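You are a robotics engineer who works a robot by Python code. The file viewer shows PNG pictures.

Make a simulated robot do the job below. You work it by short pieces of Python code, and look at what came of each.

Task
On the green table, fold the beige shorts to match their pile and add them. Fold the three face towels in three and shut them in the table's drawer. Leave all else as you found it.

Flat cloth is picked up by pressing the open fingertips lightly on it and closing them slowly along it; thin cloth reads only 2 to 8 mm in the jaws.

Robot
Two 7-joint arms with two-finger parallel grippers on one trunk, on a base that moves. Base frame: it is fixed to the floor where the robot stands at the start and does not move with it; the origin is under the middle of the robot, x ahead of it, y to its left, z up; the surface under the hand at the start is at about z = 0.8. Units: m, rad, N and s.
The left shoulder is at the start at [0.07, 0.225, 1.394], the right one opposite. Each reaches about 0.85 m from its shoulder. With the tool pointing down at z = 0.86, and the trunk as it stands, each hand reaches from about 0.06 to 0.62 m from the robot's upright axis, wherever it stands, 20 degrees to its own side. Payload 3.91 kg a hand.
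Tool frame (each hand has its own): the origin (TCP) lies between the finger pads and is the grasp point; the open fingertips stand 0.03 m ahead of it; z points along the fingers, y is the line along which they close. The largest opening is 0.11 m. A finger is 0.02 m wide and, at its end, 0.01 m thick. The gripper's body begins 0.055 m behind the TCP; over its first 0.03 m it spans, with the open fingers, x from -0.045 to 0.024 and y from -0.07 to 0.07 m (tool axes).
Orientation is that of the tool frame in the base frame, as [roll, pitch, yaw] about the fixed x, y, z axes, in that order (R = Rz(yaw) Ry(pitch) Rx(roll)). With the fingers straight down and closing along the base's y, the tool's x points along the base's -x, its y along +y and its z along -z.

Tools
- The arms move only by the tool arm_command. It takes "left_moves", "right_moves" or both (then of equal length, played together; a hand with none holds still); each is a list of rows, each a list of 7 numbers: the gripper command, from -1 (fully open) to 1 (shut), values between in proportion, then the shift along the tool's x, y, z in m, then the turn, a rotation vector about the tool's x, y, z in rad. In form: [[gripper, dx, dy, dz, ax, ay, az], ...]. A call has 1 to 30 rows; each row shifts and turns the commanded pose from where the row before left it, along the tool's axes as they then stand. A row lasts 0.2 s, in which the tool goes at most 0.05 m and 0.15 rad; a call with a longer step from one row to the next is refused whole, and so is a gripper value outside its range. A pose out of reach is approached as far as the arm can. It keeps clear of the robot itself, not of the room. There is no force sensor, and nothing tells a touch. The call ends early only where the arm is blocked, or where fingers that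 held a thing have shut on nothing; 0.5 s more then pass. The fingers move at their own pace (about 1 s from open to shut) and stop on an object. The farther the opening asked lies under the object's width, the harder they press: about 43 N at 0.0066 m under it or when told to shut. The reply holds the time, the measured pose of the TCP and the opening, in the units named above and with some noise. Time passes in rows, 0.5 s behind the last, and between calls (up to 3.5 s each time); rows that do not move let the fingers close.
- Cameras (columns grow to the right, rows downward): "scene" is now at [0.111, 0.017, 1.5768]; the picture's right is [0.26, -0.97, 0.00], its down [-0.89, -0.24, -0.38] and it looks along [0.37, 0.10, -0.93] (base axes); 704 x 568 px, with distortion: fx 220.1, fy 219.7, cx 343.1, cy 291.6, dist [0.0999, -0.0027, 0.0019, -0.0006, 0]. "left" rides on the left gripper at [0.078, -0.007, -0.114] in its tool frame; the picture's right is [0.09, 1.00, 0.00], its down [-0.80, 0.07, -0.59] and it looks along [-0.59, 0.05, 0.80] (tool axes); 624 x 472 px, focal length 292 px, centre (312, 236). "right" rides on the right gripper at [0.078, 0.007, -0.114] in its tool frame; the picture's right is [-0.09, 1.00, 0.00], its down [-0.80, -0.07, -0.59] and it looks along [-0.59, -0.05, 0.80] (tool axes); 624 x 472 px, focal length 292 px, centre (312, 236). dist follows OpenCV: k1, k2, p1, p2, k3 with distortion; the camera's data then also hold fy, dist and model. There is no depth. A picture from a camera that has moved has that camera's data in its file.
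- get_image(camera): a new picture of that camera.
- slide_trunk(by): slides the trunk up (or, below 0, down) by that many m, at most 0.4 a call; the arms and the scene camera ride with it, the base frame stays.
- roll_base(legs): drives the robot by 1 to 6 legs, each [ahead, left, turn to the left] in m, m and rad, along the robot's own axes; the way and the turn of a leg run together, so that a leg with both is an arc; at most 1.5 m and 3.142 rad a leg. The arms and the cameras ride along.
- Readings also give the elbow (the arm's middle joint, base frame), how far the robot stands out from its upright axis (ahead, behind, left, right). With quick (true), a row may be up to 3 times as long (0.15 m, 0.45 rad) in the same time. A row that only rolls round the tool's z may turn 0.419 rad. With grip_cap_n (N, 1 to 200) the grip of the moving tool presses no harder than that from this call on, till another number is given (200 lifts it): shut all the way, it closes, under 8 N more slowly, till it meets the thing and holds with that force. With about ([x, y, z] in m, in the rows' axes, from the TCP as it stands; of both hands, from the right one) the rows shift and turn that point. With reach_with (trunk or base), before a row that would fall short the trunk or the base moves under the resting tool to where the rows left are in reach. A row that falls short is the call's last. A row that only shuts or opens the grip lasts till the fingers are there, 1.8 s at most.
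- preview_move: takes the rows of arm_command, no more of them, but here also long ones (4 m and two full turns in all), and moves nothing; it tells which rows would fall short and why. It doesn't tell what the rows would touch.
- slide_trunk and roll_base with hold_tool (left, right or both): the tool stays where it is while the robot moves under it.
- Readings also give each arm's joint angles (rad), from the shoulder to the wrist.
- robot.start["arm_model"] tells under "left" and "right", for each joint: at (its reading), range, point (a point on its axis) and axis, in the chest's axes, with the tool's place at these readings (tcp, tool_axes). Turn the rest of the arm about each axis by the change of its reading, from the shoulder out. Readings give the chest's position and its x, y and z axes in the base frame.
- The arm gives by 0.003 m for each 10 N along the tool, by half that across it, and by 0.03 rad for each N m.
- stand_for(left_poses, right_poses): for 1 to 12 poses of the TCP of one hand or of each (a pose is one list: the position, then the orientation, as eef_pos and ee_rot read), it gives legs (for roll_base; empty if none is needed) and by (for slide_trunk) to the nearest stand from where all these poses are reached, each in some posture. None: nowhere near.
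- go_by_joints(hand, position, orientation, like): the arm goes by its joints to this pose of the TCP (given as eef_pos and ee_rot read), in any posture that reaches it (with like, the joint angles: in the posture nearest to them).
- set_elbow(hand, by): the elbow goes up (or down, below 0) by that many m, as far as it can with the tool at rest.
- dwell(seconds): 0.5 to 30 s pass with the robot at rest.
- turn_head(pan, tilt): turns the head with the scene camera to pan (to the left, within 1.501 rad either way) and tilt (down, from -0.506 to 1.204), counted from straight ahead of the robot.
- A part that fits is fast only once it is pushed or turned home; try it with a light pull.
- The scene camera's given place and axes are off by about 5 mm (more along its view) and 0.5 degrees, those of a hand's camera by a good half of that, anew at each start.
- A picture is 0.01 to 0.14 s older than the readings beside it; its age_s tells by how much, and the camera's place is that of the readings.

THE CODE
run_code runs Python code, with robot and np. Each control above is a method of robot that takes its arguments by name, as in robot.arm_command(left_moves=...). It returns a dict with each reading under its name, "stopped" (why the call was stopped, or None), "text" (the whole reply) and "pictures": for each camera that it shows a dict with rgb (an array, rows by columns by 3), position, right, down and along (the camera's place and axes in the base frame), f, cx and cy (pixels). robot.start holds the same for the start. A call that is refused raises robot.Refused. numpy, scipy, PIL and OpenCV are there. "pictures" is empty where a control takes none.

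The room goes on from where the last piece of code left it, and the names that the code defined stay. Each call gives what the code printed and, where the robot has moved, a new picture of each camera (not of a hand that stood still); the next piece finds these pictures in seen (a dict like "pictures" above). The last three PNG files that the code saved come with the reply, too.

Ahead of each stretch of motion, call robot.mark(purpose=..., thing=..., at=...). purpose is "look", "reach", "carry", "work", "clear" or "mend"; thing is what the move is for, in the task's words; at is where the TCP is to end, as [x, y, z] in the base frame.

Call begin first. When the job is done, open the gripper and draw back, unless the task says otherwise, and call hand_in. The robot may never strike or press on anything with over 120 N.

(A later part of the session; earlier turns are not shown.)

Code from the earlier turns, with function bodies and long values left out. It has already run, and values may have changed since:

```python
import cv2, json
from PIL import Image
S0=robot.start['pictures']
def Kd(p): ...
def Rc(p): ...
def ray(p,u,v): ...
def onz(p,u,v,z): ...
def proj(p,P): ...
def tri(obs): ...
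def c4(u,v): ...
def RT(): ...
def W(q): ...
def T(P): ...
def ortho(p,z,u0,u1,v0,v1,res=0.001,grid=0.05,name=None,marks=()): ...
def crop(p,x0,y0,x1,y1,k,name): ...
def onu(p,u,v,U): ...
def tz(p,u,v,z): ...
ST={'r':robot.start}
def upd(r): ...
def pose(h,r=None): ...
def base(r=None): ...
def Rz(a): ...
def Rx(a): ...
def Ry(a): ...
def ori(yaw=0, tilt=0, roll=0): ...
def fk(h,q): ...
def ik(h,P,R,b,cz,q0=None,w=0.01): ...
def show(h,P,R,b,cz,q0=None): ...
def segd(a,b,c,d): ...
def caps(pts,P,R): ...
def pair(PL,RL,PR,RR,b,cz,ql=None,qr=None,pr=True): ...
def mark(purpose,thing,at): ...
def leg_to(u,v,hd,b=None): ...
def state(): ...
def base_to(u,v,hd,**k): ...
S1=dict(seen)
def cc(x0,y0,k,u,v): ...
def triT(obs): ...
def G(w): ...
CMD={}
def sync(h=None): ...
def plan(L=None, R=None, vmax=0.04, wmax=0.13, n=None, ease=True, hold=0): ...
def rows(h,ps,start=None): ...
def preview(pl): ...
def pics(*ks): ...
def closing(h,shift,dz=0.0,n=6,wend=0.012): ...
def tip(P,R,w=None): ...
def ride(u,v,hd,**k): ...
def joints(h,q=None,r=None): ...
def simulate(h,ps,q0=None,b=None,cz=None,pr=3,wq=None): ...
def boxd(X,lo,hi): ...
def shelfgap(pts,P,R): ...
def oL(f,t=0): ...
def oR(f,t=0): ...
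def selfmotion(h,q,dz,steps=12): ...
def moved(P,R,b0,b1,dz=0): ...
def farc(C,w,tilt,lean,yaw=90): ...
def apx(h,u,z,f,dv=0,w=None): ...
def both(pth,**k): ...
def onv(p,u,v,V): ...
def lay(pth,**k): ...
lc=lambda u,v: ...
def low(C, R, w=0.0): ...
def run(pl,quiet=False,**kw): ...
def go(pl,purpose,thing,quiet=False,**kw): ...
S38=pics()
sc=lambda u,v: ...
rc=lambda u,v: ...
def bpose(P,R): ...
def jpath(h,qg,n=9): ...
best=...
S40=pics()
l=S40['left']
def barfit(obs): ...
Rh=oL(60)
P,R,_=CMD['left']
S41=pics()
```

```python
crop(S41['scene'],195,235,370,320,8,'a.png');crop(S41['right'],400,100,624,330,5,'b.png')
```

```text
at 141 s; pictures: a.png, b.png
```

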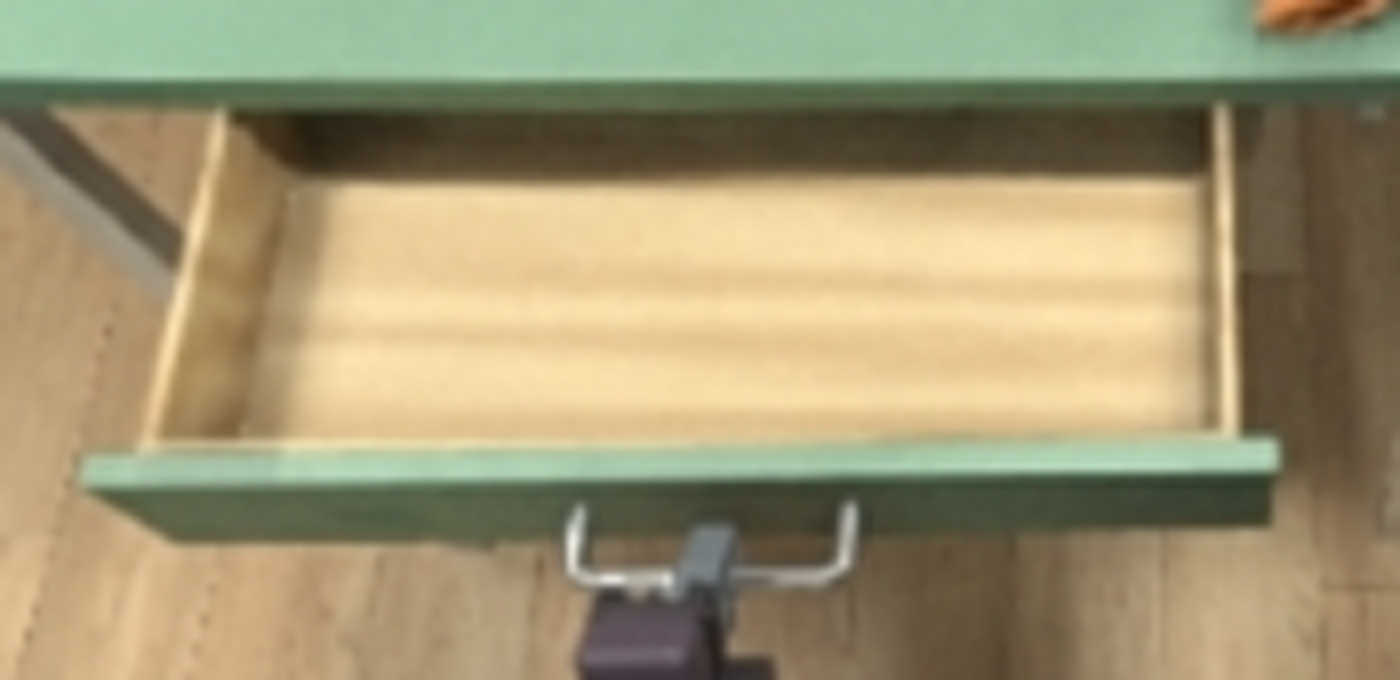

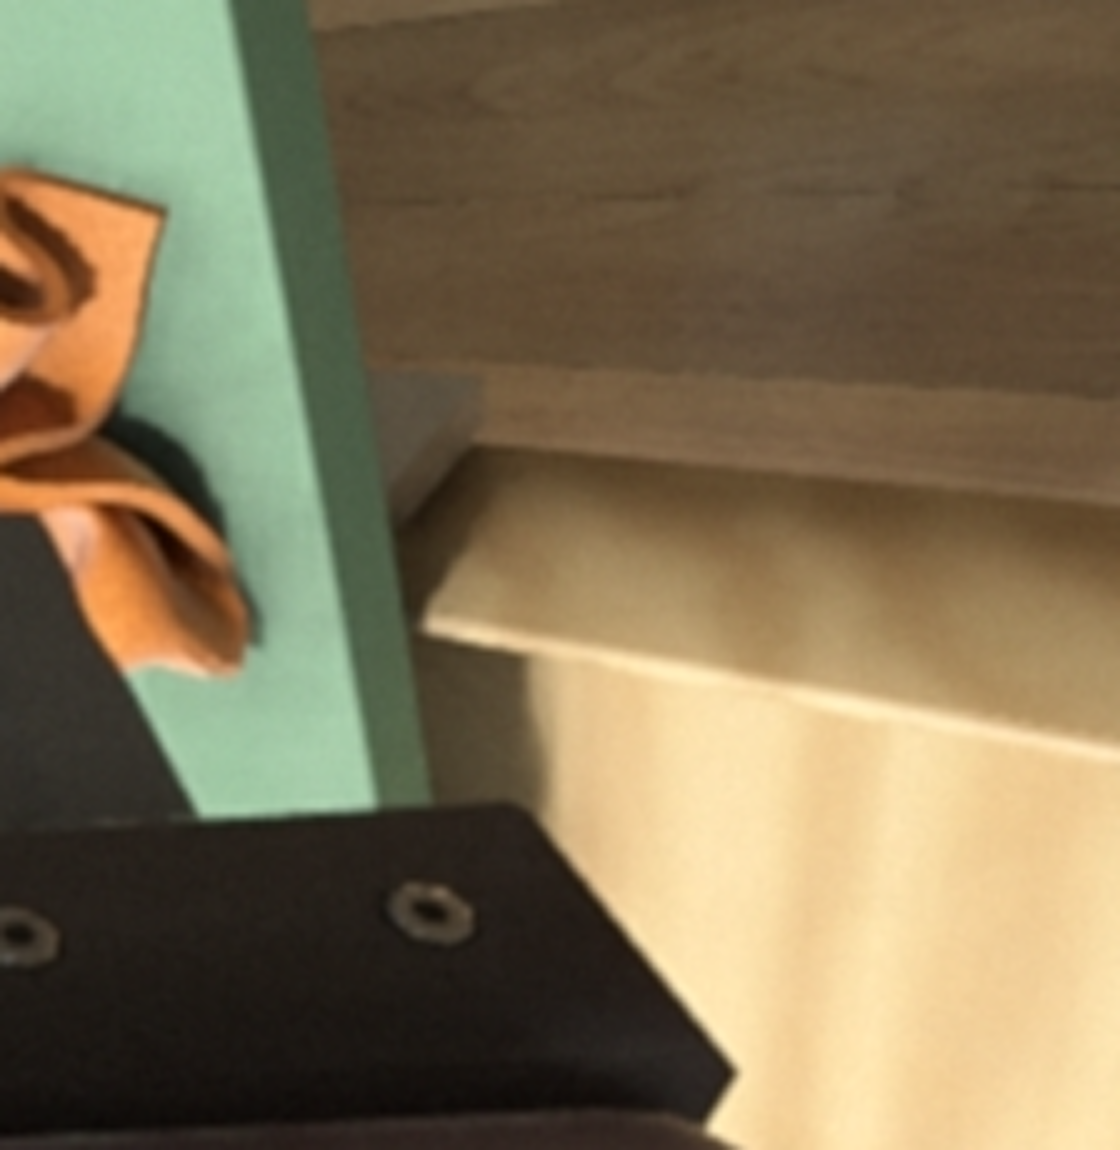

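```python
import inspect
print(state())
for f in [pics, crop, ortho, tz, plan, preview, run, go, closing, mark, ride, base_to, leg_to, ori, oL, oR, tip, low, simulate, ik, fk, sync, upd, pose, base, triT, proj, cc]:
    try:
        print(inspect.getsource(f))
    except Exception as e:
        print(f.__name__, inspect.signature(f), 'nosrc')
```

```text
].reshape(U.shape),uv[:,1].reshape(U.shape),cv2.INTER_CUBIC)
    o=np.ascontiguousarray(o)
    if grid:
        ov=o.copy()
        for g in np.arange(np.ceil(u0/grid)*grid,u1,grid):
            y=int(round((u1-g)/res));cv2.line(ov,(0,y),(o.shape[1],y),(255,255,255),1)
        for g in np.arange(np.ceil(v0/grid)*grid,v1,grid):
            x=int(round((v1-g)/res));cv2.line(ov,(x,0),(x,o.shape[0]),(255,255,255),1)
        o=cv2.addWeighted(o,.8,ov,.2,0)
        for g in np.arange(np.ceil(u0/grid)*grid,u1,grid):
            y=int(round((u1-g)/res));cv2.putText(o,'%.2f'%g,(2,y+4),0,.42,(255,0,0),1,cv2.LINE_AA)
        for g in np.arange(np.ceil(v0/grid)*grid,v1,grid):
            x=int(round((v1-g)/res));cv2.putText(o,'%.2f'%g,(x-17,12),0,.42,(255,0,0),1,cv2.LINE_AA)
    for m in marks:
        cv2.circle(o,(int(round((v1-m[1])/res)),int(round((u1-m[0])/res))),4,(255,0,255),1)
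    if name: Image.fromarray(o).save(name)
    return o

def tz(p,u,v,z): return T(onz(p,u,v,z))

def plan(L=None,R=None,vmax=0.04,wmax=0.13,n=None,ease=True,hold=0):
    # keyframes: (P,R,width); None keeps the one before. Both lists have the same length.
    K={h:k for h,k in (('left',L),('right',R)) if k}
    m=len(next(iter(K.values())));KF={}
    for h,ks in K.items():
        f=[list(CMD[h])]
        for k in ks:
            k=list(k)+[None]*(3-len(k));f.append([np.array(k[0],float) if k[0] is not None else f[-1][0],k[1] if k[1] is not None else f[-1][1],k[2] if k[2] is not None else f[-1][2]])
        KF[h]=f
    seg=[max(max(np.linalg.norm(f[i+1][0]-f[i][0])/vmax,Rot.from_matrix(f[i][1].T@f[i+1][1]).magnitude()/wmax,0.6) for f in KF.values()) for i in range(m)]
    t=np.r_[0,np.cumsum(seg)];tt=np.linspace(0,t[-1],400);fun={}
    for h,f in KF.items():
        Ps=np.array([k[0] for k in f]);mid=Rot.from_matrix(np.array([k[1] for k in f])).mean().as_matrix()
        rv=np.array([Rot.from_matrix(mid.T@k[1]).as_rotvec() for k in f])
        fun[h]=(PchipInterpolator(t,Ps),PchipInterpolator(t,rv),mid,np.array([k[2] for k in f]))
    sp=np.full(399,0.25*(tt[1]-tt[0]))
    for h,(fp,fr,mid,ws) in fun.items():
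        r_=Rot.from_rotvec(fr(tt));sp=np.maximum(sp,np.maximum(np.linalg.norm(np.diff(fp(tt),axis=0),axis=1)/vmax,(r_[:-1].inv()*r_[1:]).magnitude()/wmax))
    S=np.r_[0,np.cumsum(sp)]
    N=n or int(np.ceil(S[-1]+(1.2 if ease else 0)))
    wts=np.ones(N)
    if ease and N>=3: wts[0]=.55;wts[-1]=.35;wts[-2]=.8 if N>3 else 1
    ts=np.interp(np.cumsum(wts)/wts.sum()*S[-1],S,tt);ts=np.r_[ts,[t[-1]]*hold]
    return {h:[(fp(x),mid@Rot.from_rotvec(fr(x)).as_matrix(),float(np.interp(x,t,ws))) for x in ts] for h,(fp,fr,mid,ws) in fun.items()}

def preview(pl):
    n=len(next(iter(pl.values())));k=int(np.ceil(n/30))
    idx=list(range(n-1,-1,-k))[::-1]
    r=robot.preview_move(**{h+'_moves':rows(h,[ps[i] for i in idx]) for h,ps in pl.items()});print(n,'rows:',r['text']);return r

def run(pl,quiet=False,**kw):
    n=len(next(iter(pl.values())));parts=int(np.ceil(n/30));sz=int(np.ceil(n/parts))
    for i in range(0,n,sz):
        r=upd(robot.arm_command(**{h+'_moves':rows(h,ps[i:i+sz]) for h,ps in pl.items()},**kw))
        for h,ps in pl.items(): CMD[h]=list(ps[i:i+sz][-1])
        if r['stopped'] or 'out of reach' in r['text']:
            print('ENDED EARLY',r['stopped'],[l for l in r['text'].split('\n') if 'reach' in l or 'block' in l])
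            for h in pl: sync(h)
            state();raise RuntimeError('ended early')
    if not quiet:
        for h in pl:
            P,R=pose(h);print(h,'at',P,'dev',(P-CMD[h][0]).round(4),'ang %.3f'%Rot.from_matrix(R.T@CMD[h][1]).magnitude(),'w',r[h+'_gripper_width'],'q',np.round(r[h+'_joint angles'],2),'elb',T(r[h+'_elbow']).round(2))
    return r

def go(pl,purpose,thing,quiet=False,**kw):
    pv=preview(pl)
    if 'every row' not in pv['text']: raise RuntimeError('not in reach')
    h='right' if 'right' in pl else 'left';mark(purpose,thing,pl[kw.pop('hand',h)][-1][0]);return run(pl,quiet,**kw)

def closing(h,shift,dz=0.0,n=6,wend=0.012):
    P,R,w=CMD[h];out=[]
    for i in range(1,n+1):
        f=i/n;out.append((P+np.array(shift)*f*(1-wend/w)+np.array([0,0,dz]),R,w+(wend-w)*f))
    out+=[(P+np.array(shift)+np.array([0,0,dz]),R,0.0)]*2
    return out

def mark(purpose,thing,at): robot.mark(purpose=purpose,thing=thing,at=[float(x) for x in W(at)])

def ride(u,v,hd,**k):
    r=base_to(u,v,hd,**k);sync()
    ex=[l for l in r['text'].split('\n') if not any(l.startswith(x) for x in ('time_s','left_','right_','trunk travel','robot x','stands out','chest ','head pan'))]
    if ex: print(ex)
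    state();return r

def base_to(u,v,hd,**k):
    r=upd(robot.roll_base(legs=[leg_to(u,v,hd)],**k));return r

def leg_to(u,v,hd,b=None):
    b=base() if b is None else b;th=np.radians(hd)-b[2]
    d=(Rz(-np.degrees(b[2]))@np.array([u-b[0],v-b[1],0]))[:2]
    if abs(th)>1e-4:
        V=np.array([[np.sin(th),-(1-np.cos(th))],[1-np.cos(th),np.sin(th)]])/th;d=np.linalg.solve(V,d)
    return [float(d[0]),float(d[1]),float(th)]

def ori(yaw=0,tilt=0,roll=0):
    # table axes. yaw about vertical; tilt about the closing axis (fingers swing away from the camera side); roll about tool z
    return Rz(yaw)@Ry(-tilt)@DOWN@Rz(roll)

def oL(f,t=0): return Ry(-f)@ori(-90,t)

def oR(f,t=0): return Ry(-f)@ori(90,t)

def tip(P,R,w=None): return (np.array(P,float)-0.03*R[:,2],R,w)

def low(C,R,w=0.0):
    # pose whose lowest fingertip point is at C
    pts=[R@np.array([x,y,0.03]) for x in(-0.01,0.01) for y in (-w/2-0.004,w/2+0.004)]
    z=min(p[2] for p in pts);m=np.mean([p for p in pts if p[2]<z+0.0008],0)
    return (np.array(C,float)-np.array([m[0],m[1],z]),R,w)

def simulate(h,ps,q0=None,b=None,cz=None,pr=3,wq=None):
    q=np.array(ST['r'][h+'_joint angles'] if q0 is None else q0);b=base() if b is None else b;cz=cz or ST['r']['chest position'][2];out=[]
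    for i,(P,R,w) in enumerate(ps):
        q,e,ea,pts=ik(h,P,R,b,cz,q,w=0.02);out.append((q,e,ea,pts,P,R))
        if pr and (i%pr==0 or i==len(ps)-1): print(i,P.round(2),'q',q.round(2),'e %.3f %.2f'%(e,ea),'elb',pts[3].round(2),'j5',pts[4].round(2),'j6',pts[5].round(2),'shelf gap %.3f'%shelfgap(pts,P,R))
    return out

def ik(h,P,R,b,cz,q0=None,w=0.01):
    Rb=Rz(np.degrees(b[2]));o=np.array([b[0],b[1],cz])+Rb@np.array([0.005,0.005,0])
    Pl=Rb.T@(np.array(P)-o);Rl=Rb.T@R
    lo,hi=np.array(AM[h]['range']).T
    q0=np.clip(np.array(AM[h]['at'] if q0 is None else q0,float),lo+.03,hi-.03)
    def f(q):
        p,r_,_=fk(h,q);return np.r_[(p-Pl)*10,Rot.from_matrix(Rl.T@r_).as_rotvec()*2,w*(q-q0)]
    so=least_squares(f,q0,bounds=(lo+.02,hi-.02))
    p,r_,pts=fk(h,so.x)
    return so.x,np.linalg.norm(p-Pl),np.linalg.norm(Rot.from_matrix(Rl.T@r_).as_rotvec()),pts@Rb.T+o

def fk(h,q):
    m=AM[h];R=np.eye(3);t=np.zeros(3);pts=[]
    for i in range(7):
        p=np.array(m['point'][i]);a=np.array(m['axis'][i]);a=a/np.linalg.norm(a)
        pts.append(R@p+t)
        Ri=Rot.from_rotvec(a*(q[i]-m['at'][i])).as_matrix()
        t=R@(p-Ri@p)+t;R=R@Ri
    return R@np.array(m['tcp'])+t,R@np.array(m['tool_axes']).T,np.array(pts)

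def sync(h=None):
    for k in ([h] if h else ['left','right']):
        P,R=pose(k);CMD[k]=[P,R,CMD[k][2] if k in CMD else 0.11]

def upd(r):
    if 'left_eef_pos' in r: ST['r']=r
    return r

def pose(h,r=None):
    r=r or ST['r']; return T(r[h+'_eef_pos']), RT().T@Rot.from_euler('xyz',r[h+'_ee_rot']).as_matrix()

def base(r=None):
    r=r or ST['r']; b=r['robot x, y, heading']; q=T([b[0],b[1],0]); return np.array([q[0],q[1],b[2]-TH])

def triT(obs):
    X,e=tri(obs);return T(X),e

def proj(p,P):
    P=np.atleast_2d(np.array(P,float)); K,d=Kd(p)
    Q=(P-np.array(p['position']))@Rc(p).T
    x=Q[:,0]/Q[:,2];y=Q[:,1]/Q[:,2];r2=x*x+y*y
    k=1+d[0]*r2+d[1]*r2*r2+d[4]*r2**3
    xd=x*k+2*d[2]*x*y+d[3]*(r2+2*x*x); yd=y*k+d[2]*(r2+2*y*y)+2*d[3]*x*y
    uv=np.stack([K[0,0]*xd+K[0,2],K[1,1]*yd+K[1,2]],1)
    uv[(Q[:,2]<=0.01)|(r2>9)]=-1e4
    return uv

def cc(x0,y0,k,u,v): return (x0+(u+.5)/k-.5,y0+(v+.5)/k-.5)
at 141 s; pictures: none, as the robot has not moved
```

```python
state()
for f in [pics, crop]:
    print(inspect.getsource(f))
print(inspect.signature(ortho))
S42=pics('scene','left','right')
print(type(S42))
Image.fromarray(S42['scene']['rgb']).resize((1408,1136),Image.LANCZOS).save('a.png')
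Image.fromarray(S42['left']['rgb']).resize((1248,944),Image.LANCZOS).save('b.png')
Image.fromarray(S42['right']['rgb']).resize((1248,944),Image.LANCZOS).save('c.png')
```

```text
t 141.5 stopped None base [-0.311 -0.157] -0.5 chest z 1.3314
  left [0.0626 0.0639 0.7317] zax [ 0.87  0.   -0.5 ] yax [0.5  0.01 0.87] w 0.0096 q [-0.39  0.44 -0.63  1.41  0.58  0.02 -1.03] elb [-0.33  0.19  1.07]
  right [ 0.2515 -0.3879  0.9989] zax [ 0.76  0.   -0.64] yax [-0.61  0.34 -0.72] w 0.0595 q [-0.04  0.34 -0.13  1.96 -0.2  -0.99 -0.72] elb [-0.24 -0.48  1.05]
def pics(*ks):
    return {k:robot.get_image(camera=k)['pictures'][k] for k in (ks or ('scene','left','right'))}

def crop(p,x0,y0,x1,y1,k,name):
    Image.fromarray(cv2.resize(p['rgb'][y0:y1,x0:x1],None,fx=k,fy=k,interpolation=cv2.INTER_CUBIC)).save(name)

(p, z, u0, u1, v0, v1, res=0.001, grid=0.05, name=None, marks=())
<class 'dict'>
at 141 s; pictures: a.png, b.png, c.png
```

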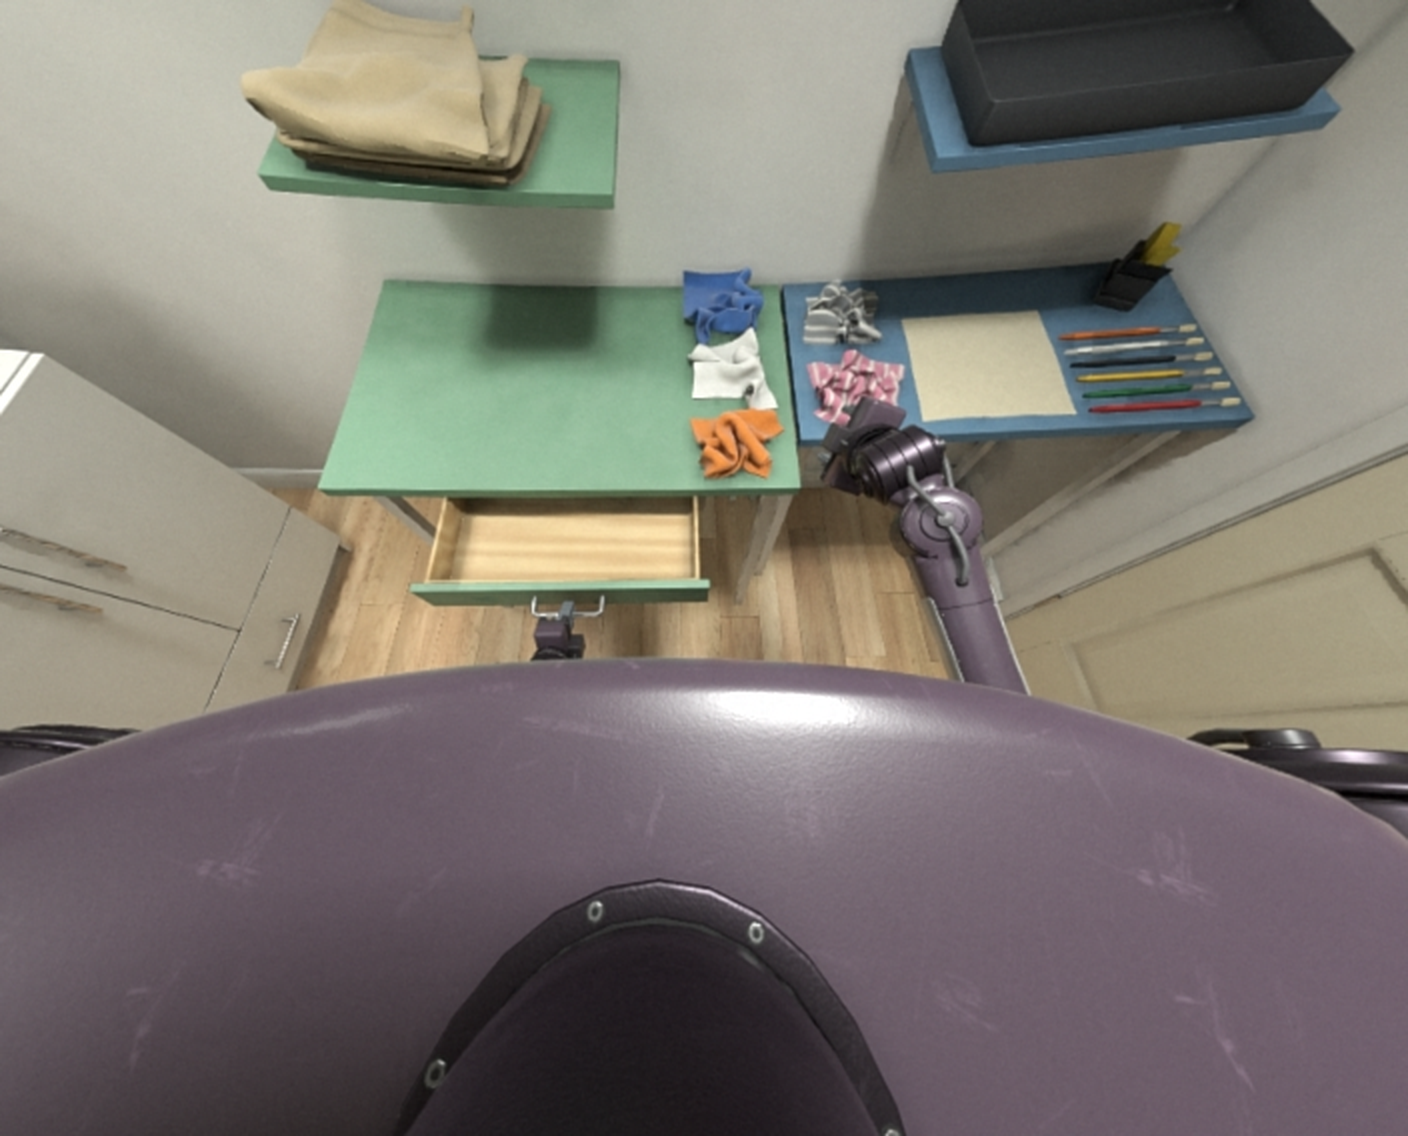

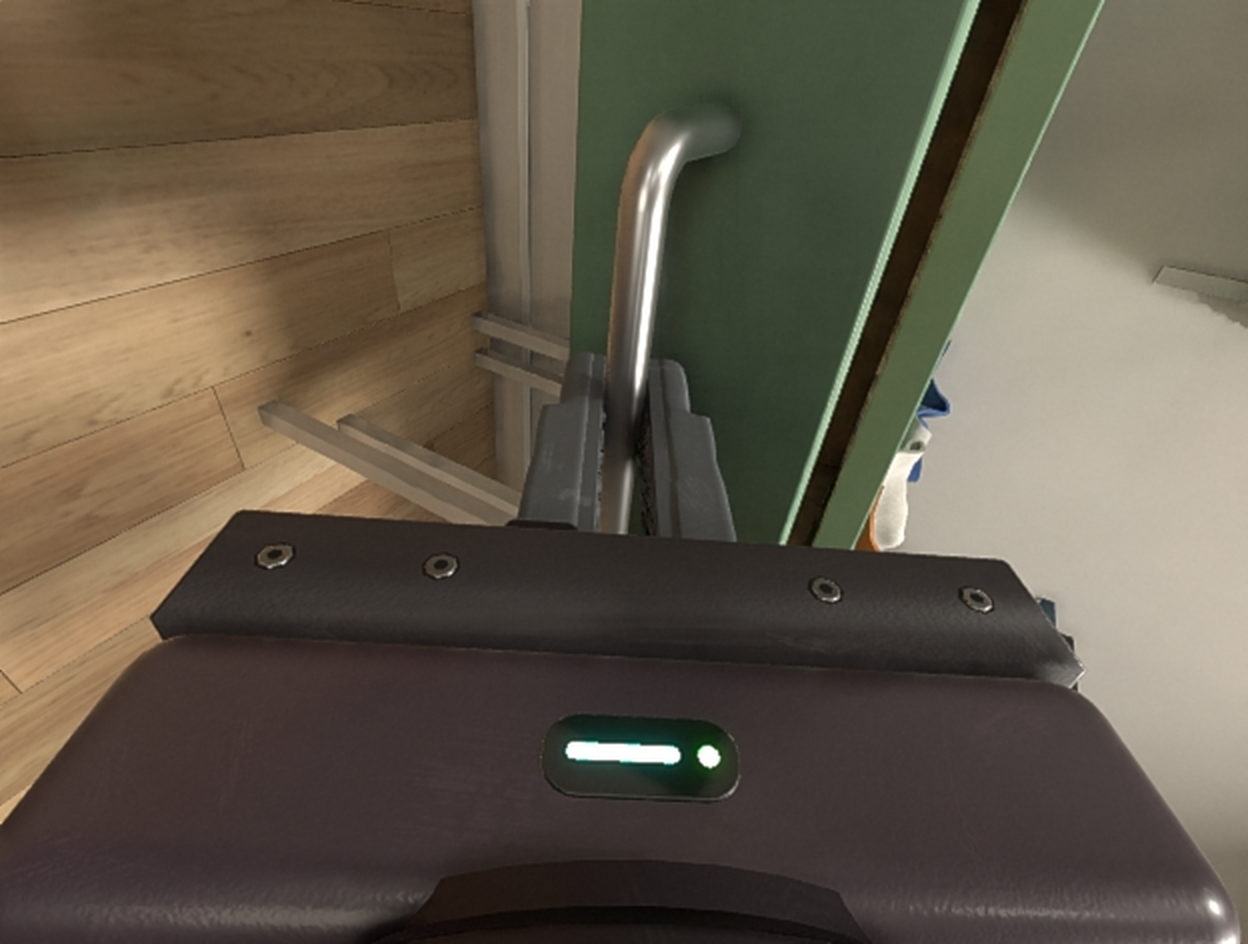

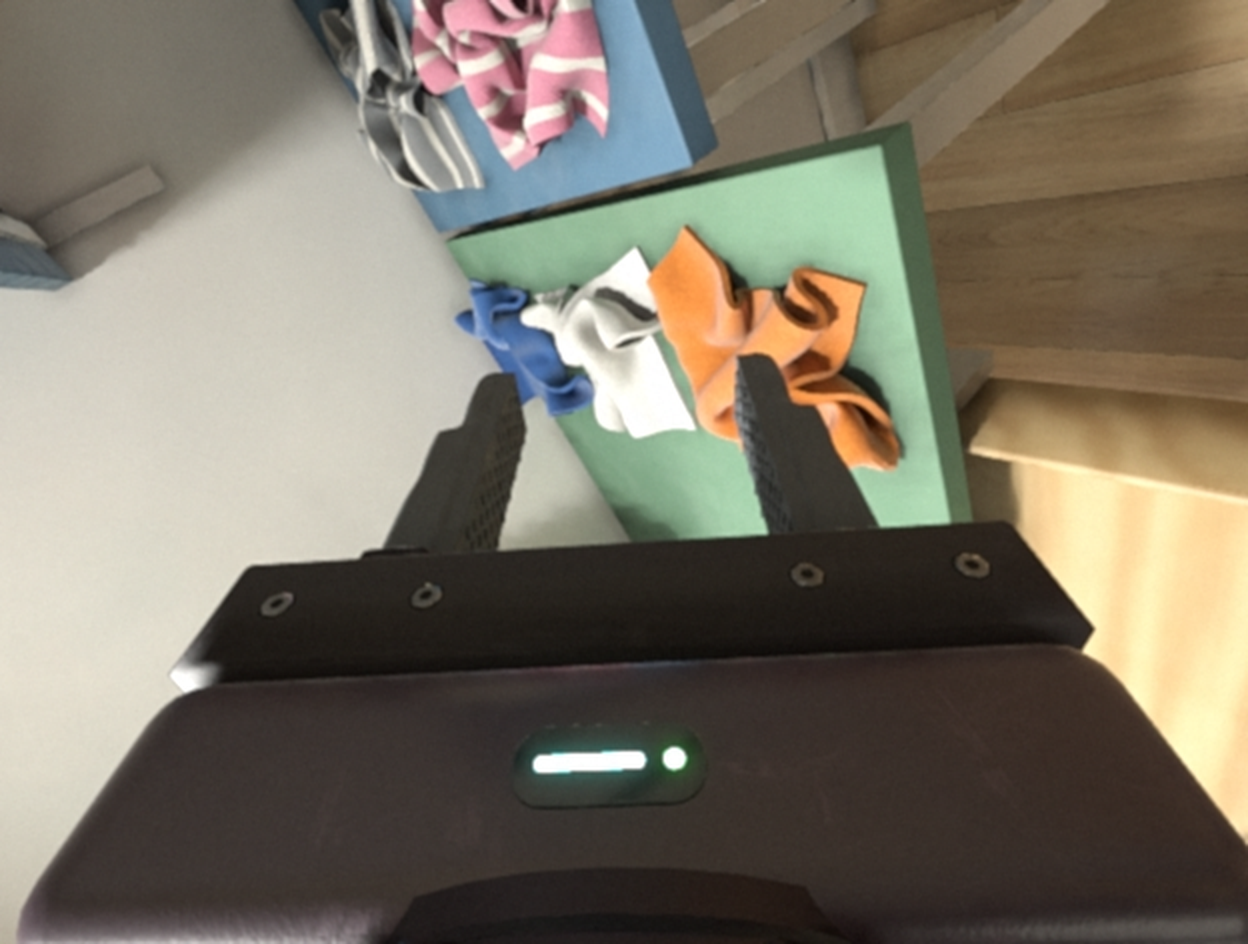

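```python
p=S42['scene']
crop(p,195,230,375,320,7,'a.png')
crop(p,325,120,410,250,8,'b.png')
crop(S42['right'],215,100,470,250,5,'c.png')
print(CMD['left'][0],CMD['right'][0])
print([k for k in ST['r'].keys()])
print(ST['r']['text'])
```

```text
[0.057  0.067  0.7315] [ 0.25 -0.39  1.  ]
['stopped', 'text', 'time_s', 'left_eef_pos', 'left_ee_rot', 'left_gripper_width', 'left_joint angles', 'left_elbow', 'right_eef_pos', 'right_ee_rot', 'right_gripper_width', 'right_joint angles', 'right_elbow', "left joints allow a turn about the tool's z of", 'trunk travel left (down, up)', 'robot x, y, heading', 'stands out', 'chest position', 'chest axes', 'head pan, tilt', 'pictures']
time_s: 141.5
left_eef_pos: [0.0478, 0.0756, 0.7317]
left_ee_rot: [2.089, 0.007, 1.786]
left_gripper_width: 0.0096
left_joint angles: [-0.387, 0.438, -0.634, 1.407, 0.579, 0.017, -1.026]
left_elbow: [-0.358, 0.114, 1.069]
right_eef_pos: [0.3272, -0.3266, 0.9989]
right_ee_rot: [-2.302, 0.265, -1.586]
right_gripper_width: 0.0595
right_joint angles: [-0.045, 0.335, -0.126, 1.957, -0.195, -0.986, -0.723]
right_elbow: [-0.131, -0.516, 1.047]
left joints allow a turn about the tool's z of: [2.967, -2.967]
trunk travel left (down, up): [-0.827, 0.113]
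robot x, y, heading: [-0.2715, -0.2192, 0.203]
stands out: [0.61, 0.26, 0.42, 0.39]
chest position: [-0.2674, -0.2168, 1.3314]
chest axes: [[0.9798, 0.2, -0.0027], [-0.2, 0.9798, 0.0007], [0.0028, -0.0002, 1.0]]
head pan, tilt: [0.0, 1.178]
at 141 s; pictures: a.png, b.png, c.png
```

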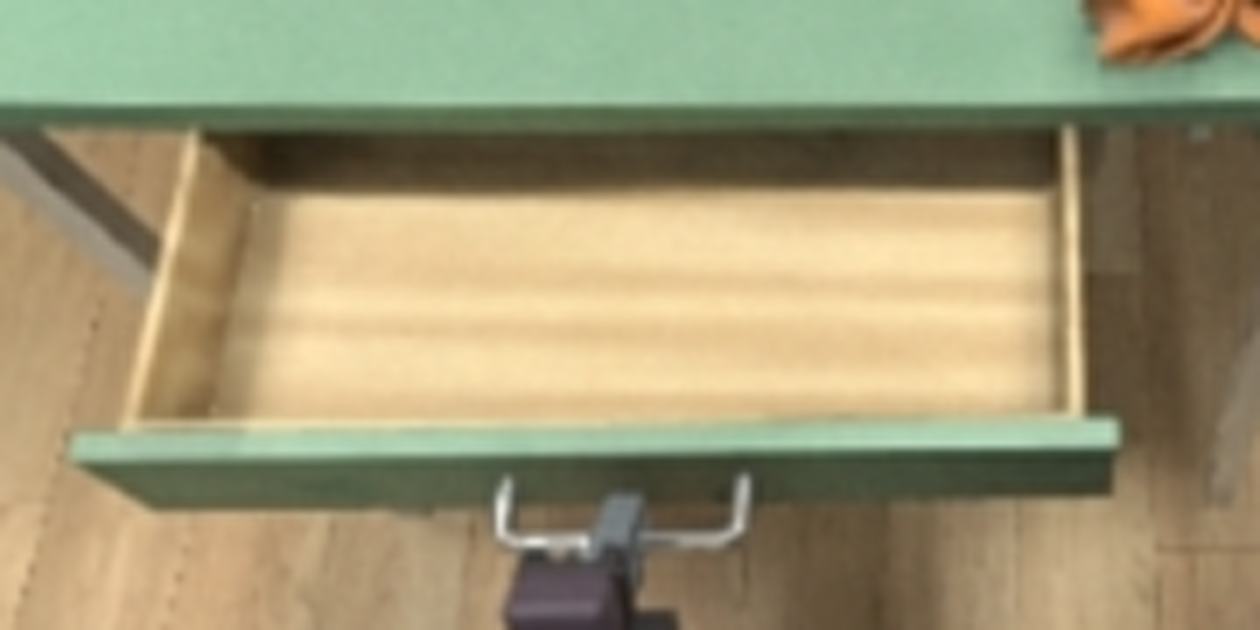

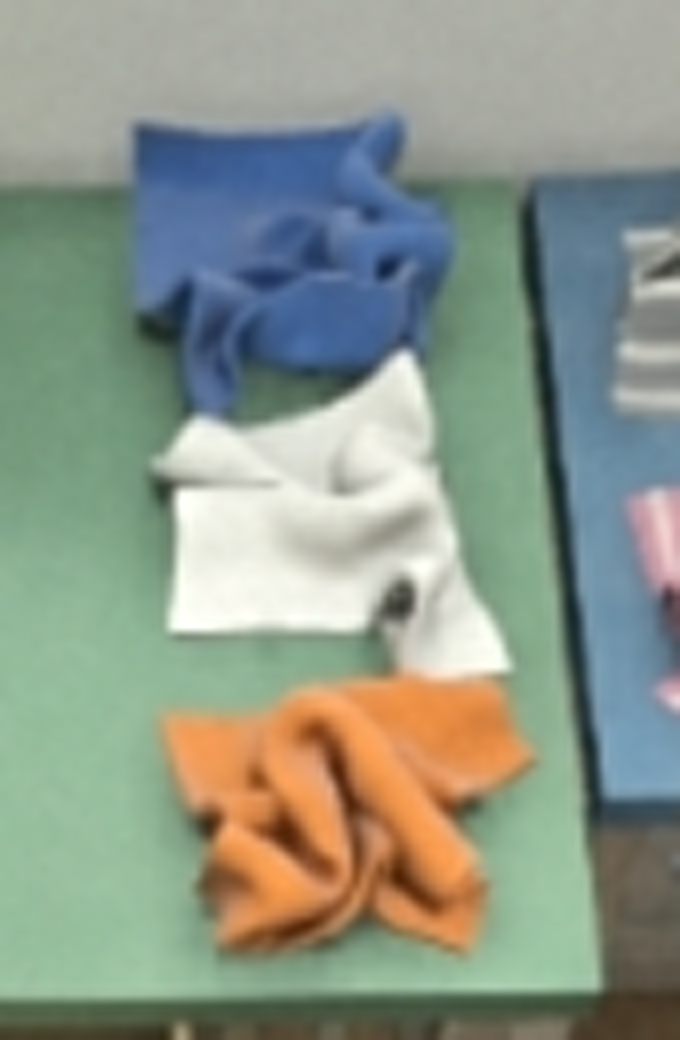

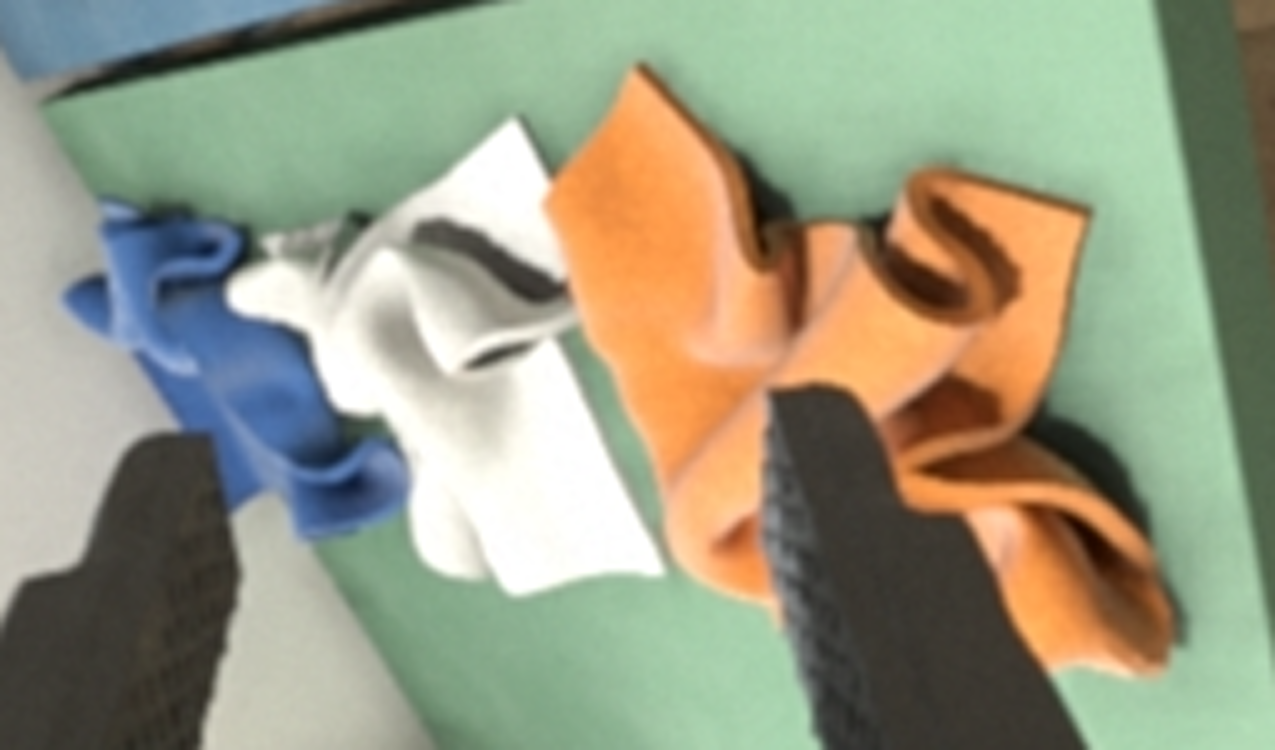

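```python
p=S42['scene']
def c7(x,y): return cc(195,230,7,x,y)
print('front top', [tz(p,*c7(*a),0.772).round(3) for a in [(70,437),(75,462),(1118,421),(1118,443)]])
for z in (0.76,0.77):
    print('rim',z,[tz(p,*c7(*a),z).round(3) for a in [(200,132),(135,420),(1061,130),(1070,415),(600,420)]])
for z in (0.68,0.69,0.70):
    print('floor',z,[tz(p,*c7(*a),z).round(3) for a in [(254,190),(211,410),(1052,190),(1062,410)]])
print('table edge',[tz(p,*c7(*a),0.8).round(3) for a in [(200,104),(1000,102)]])
P,R,w=CMD['left']
pl=plan(L=[(P+[-0.15,-0.002,0],R,0)],vmax=0.02)
preview(pl);o=simulate('left',pl['left'])
```

```text
front top [array([0.111, 0.327, 0.772]), array([0.098, 0.322, 0.772]), array([ 0.114, -0.201,  0.772]), array([ 0.102, -0.2  ,  0.772])]
rim 0.76 [array([0.3  , 0.306, 0.76 ]), array([0.126, 0.306, 0.76 ]), array([ 0.301, -0.174,  0.76 ]), array([ 0.123, -0.176,  0.76 ]), array([0.123, 0.072, 0.76 ])]
rim 0.77 [array([0.293, 0.3  , 0.77 ]), array([0.121, 0.3  , 0.77 ]), array([ 0.295, -0.173,  0.77 ]), array([ 0.119, -0.176,  0.77 ]), array([0.119, 0.069, 0.77 ])]
floor 0.68 [array([0.312, 0.317, 0.68 ]), array([0.166, 0.315, 0.68 ]), array([ 0.311, -0.169,  0.68 ]), array([ 0.161, -0.173,  0.68 ])]
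floor 0.69 [array([0.306, 0.311, 0.69 ]), array([0.161, 0.31 , 0.69 ]), array([ 0.304, -0.169,  0.69 ]), array([ 0.156, -0.173,  0.69 ])]
floor 0.7 [array([0.299, 0.306, 0.7  ]), array([0.157, 0.304, 0.7  ]), array([ 0.298, -0.169,  0.7  ]), array([ 0.152, -0.173,  0.7  ])]
table edge [array([0.291, 0.285, 0.8  ]), array([ 0.293, -0.14 ,  0.8  ])]
9 rows: every row is in reach
0 [0.05 0.07 0.73] q [-0.42  0.45 -0.64  1.42  0.6   0.03 -1.03] e 0.000 0.00 elb [-0.33  0.19  1.07] j5 [-0.18  0.07  0.87] j6 [-0.12  0.07  0.83] shelf gap 0.592
3 [-0.01  0.07  0.73] q [-0.54  0.46 -0.66  1.46  0.68  0.1  -1.03] e 0.000 0.00 elb [-0.36  0.19  1.09] j5 [-0.24  0.06  0.87] j6 [-0.18  0.07  0.83] shelf gap 0.645
6 [-0.07  0.07  0.73] q [-0.65  0.46 -0.68  1.47  0.76  0.19 -1.03] e 0.000 0.00 elb [-0.39  0.19  1.1 ] j5 [-0.29  0.06  0.87] j6 [-0.24  0.07  0.83] shelf gap 0.696
8 [-0.09  0.06  0.73] q [-0.69  0.46 -0.69  1.46  0.78  0.23 -1.02] e 0.000 0.00 elb [-0.4   0.19  1.11] j5 [-0.31  0.06  0.88] j6 [-0.26  0.07  0.83] shelf gap 0.715
at 141 s; pictures: scene
```

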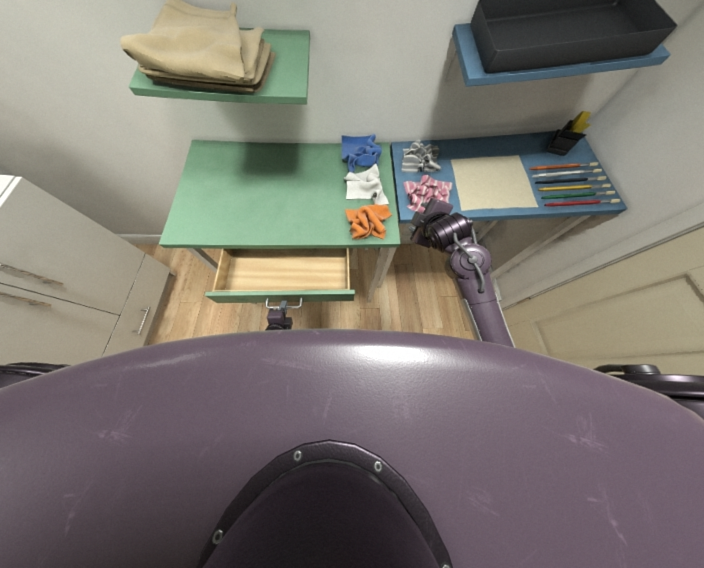

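```python
P,R,w=CMD['left']
mark('work',"the table's drawer",P+[-0.13,0,0])
P0=pose('left')[0]
r=run({'left':[(P+[-0.007,-0.001,0],R,0)]})
print(pose('left')[0]-P0)
```

```text
left at [0.0555 0.0638 0.7317] dev [ 0.0055 -0.0022  0.0002] ang 0.010 w 0.0096 q [-0.4   0.44 -0.64  1.41  0.59  0.03 -1.03] elb [-0.33  0.19  1.07]
[-0.0071 -0.0001  0.    ]
at 142 s; pictures: scene, left
```

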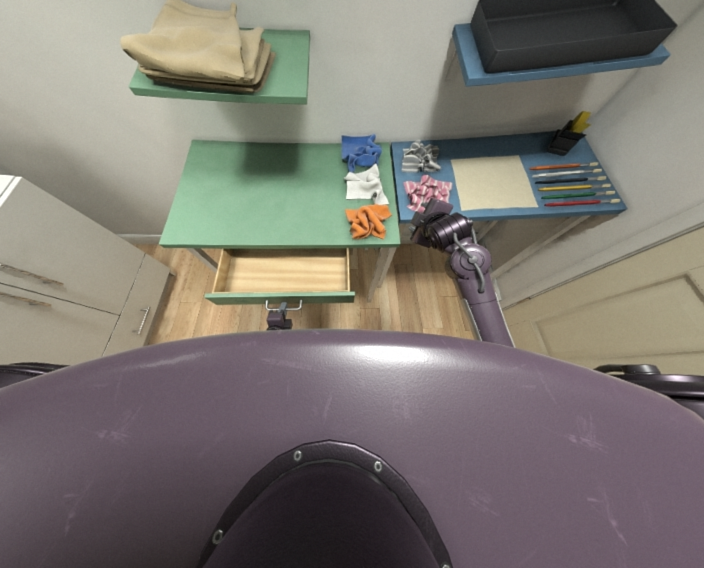

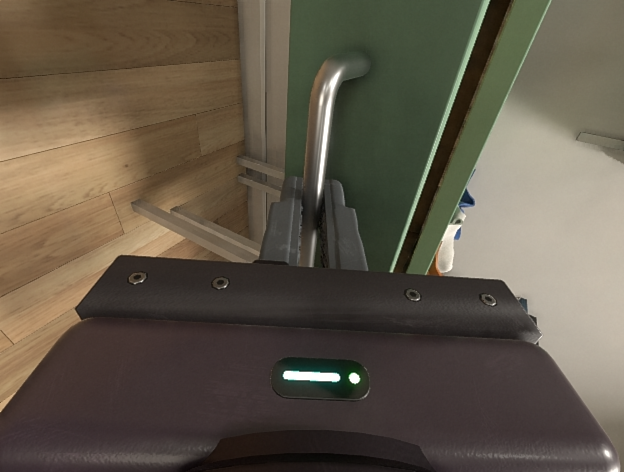

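```python
for i in range(11):
    P,R,w=CMD['left']
    r=run({'left':[(P+[-0.015,-0.0003,0],R,0)]},quiet=True)
    d=pose('left')[0]-CMD['left'][0];print(pose('left')[0].round(4),d.round(4),r['left_gripper_width'])
    if d[0]>0.0075 or r['left_gripper_width']<0.008: break
```

```text
[0.0404 0.0636 0.7317] [ 0.0054 -0.0021  0.0002] 0.0096
[0.0251 0.0635 0.7318] [ 0.005  -0.0019  0.0003] 0.0096
[0.0103 0.0632 0.7318] [ 0.0053 -0.0019  0.0003] 0.0096
[-0.0048  0.0631  0.7318] [ 0.0052 -0.0017  0.0003] 0.0096
[-0.0194  0.0629  0.7318] [ 0.0056 -0.0016  0.0003] 0.0096
[-0.0347  0.0628  0.7318] [ 0.0053 -0.0014  0.0003] 0.0096
[-0.05    0.0626  0.7318] [ 0.005  -0.0013  0.0003] 0.0096
[-0.0602  0.0624  0.7318] [ 0.0098 -0.0012  0.0003] 0.0096
at 147 s; pictures: scene, left
```

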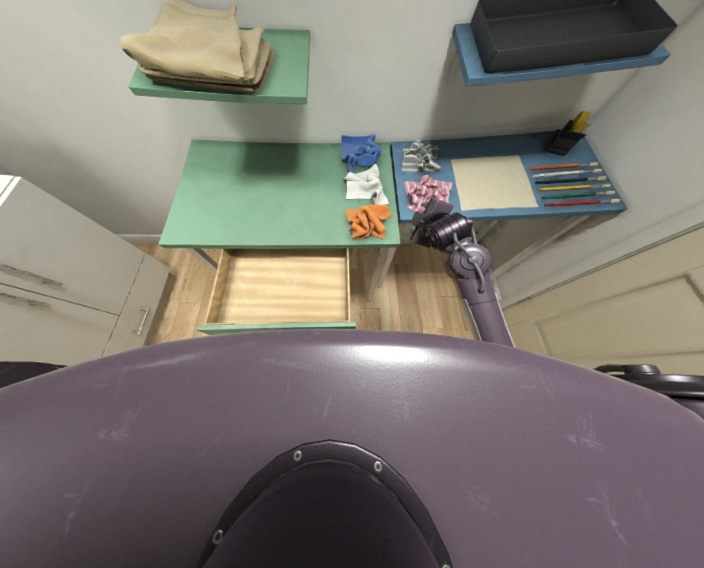

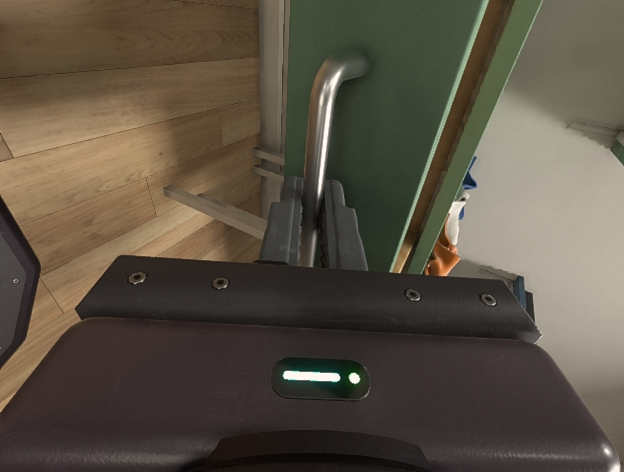

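```python
def vis(p,P):
    uv=proj(p,W(np.array(P)))[0];h,w=p['rgb'].shape[:2]
    return (0<uv[0]<w and 0<uv[1]<h),uv,np.linalg.norm(W(np.array(P))-p['position'])
ALL={}
for i in range(43):
    S=globals().get('S%d'%i)
    if isinstance(S,dict):
        for k,p in S.items():
            if isinstance(p,dict) and 'rgb' in p: ALL[(i,k)]=p
for nm,P in (('orange',[0.38,-0.25,0.82]),('white',[0.58,-0.25,0.82]),('blue',[0.76,-0.25,0.82])):
    L=[]
    for key,p in ALL.items():
        ok,uv,d=vis(p,P)
        if ok and (key[1]=='scene' or uv[1]<260): L.append((round(p['f']/d),key,uv.round().tolist(),T(p['position']).round(2).tolist()))
    L.sort(reverse=True);print(nm);[print('  ',l) for l in L[:10]]
```

```text
orange
   (1155, (9, 'left'), [204.0, 133.0], [0.24, -0.11, 0.98])
   (751, (42, 'right'), [397.0, 197.0], [0.14, -0.46, 1.05])
   (751, (41, 'right'), [397.0, 197.0], [0.14, -0.46, 1.05])
   (750, (40, 'right'), [396.0, 195.0], [0.14, -0.46, 1.05])
   (642, (39, 'right'), [512.0, 88.0], [0.06, -0.33, 1.13])
   (548, (38, 'right'), [592.0, 74.0], [0.06, -0.33, 1.24])
   (320, (12, 'scene'), [422.0, 297.0], [0.15, -0.02, 1.43])
   (320, (11, 'scene'), [422.0, 297.0], [0.15, -0.02, 1.43])
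   (320, (10, 'scene'), [421.0, 297.0], [0.15, -0.02, 1.43])
   (320, (8, 'scene'), [422.0, 297.0], [0.15, -0.02, 1.43])
white
   (546, (42, 'right'), [307.0, 182.0], [0.14, -0.46, 1.05])
   (546, (41, 'right'), [307.0, 182.0], [0.14, -0.46, 1.05])
   (546, (40, 'right'), [307.0, 181.0], [0.14, -0.46, 1.05])
   (541, (7, 'left'), [58.0, 130.0], [0.22, 0.08, 1.06])
   (496, (39, 'left'), [204.0, 62.0], [0.18, -0.02, 1.19])
   (476, (39, 'right'), [423.0, 70.0], [0.06, -0.33, 1.13])
   (442, (38, 'left'), [211.0, 8.0], [0.19, -0.02, 1.3])
   (434, (38, 'right'), [480.0, 61.0], [0.06, -0.33, 1.24])
   (397, (42, 'left'), [443.0, 249.0], [-0.04, 0.14, 0.78])
   (397, (41, 'left'), [443.0, 249.0], [-0.04, 0.14, 0.78])
blue
   (466, (35, 'left'), [4.0, 62.0], [0.64, 0.21, 1.23])
   (434, (7, 'left'), [129.0, 190.0], [0.22, 0.08, 1.06])
   (433, (34, 'left'), [6.0, 73.0], [0.63, 0.25, 1.25])
   (423, (42, 'right'), [262.0, 174.0], [0.14, -0.46, 1.05])
   (423, (41, 'right'), [262.0, 174.0], [0.14, -0.46, 1.05])
   (423, (40, 'right'), [261.0, 173.0], [0.14, -0.46, 1.05])
   (413, (37, 'left'), [26.0, 11.0], [0.49, 0.25, 1.24])
   (404, (39, 'left'), [239.0, 125.0], [0.18, -0.02, 1.19])
   (393, (36, 'left'), [23.0, 65.0], [0.6, 0.28, 1.31])
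   (389, (23, 'left'), [296.0, 257.0], [0.38, 0.24, 1.24])
at 147 s; pictures: none, as the robot has not moved
```

```python
def zoom(p,P,half=0.13,size=600,up=True):
    # virtual camera aimed at P, z up
    c=np.array(p['position']);Pw=W(np.array(P,float));a=Pw-c;d=np.linalg.norm(a);a/=d
    fw=W(np.array([1.,0,0]))
    upv=np.array([0,0,1.])+0.3*fw
    r=np.cross(a,upv);r/=np.linalg.norm(r);dn=np.cross(a,r)
    g=(np.arange(size)+.5-size/2)/size*2*half
    X,Y=np.meshgrid(g,g);Q=Pw+X[...,None]*r+Y[...,None]*dn
    uv=proj(p,Q.reshape(-1,3)).astype(np.float32)
    o=cv2.remap(p['rgb'],uv[:,0].reshape(size,size),uv[:,1].reshape(size,size),cv2.INTER_CUBIC)
    def back(x,y): return tuple(proj(p,Pw+((x+.5-size/2)*r+(y+.5-size/2)*dn)/size*2*half)[0])
    def fwd(Pt):
        q=W(np.array(Pt,float))-c;q=q*d/(q@a);return (q@r/(2*half)*size+size/2-.5,q@dn/(2*half)*size+size/2-.5)
    return o,back,fwd
def sheet(ims,name,cols=2):
    rows_=[np.hstack(ims[i:i+cols]+[np.zeros_like(ims[0])]*(cols-len(ims[i:i+cols]))) for i in range(0,len(ims),cols)]
    Image.fromarray(np.vstack(rows_)).save(name)
ZO=[zoom(ALL[k],[0.39,-0.25,0.81]) for k in [(9,'left'),(42,'right'),(39,'right'),(12,'scene')]]
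sheet([z[0] for z in ZO],'a.png')
ZW=[zoom(ALL[k],[0.58,-0.25,0.81],0.14) for k in [(7,'left'),(42,'right'),(39,'left'),(12,'scene')]]
sheet([z[0] for z in ZW],'b.png')
ZB=[zoom(ALL[k],[0.76,-0.25,0.82],0.14) for k in [(7,'left'),(39,'right'),(23,'left'),(12,'scene')]]
sheet([z[0] for z in ZB],'c.png')
```

```text
at 147 s; pictures: a.png, b.png, c.png
```

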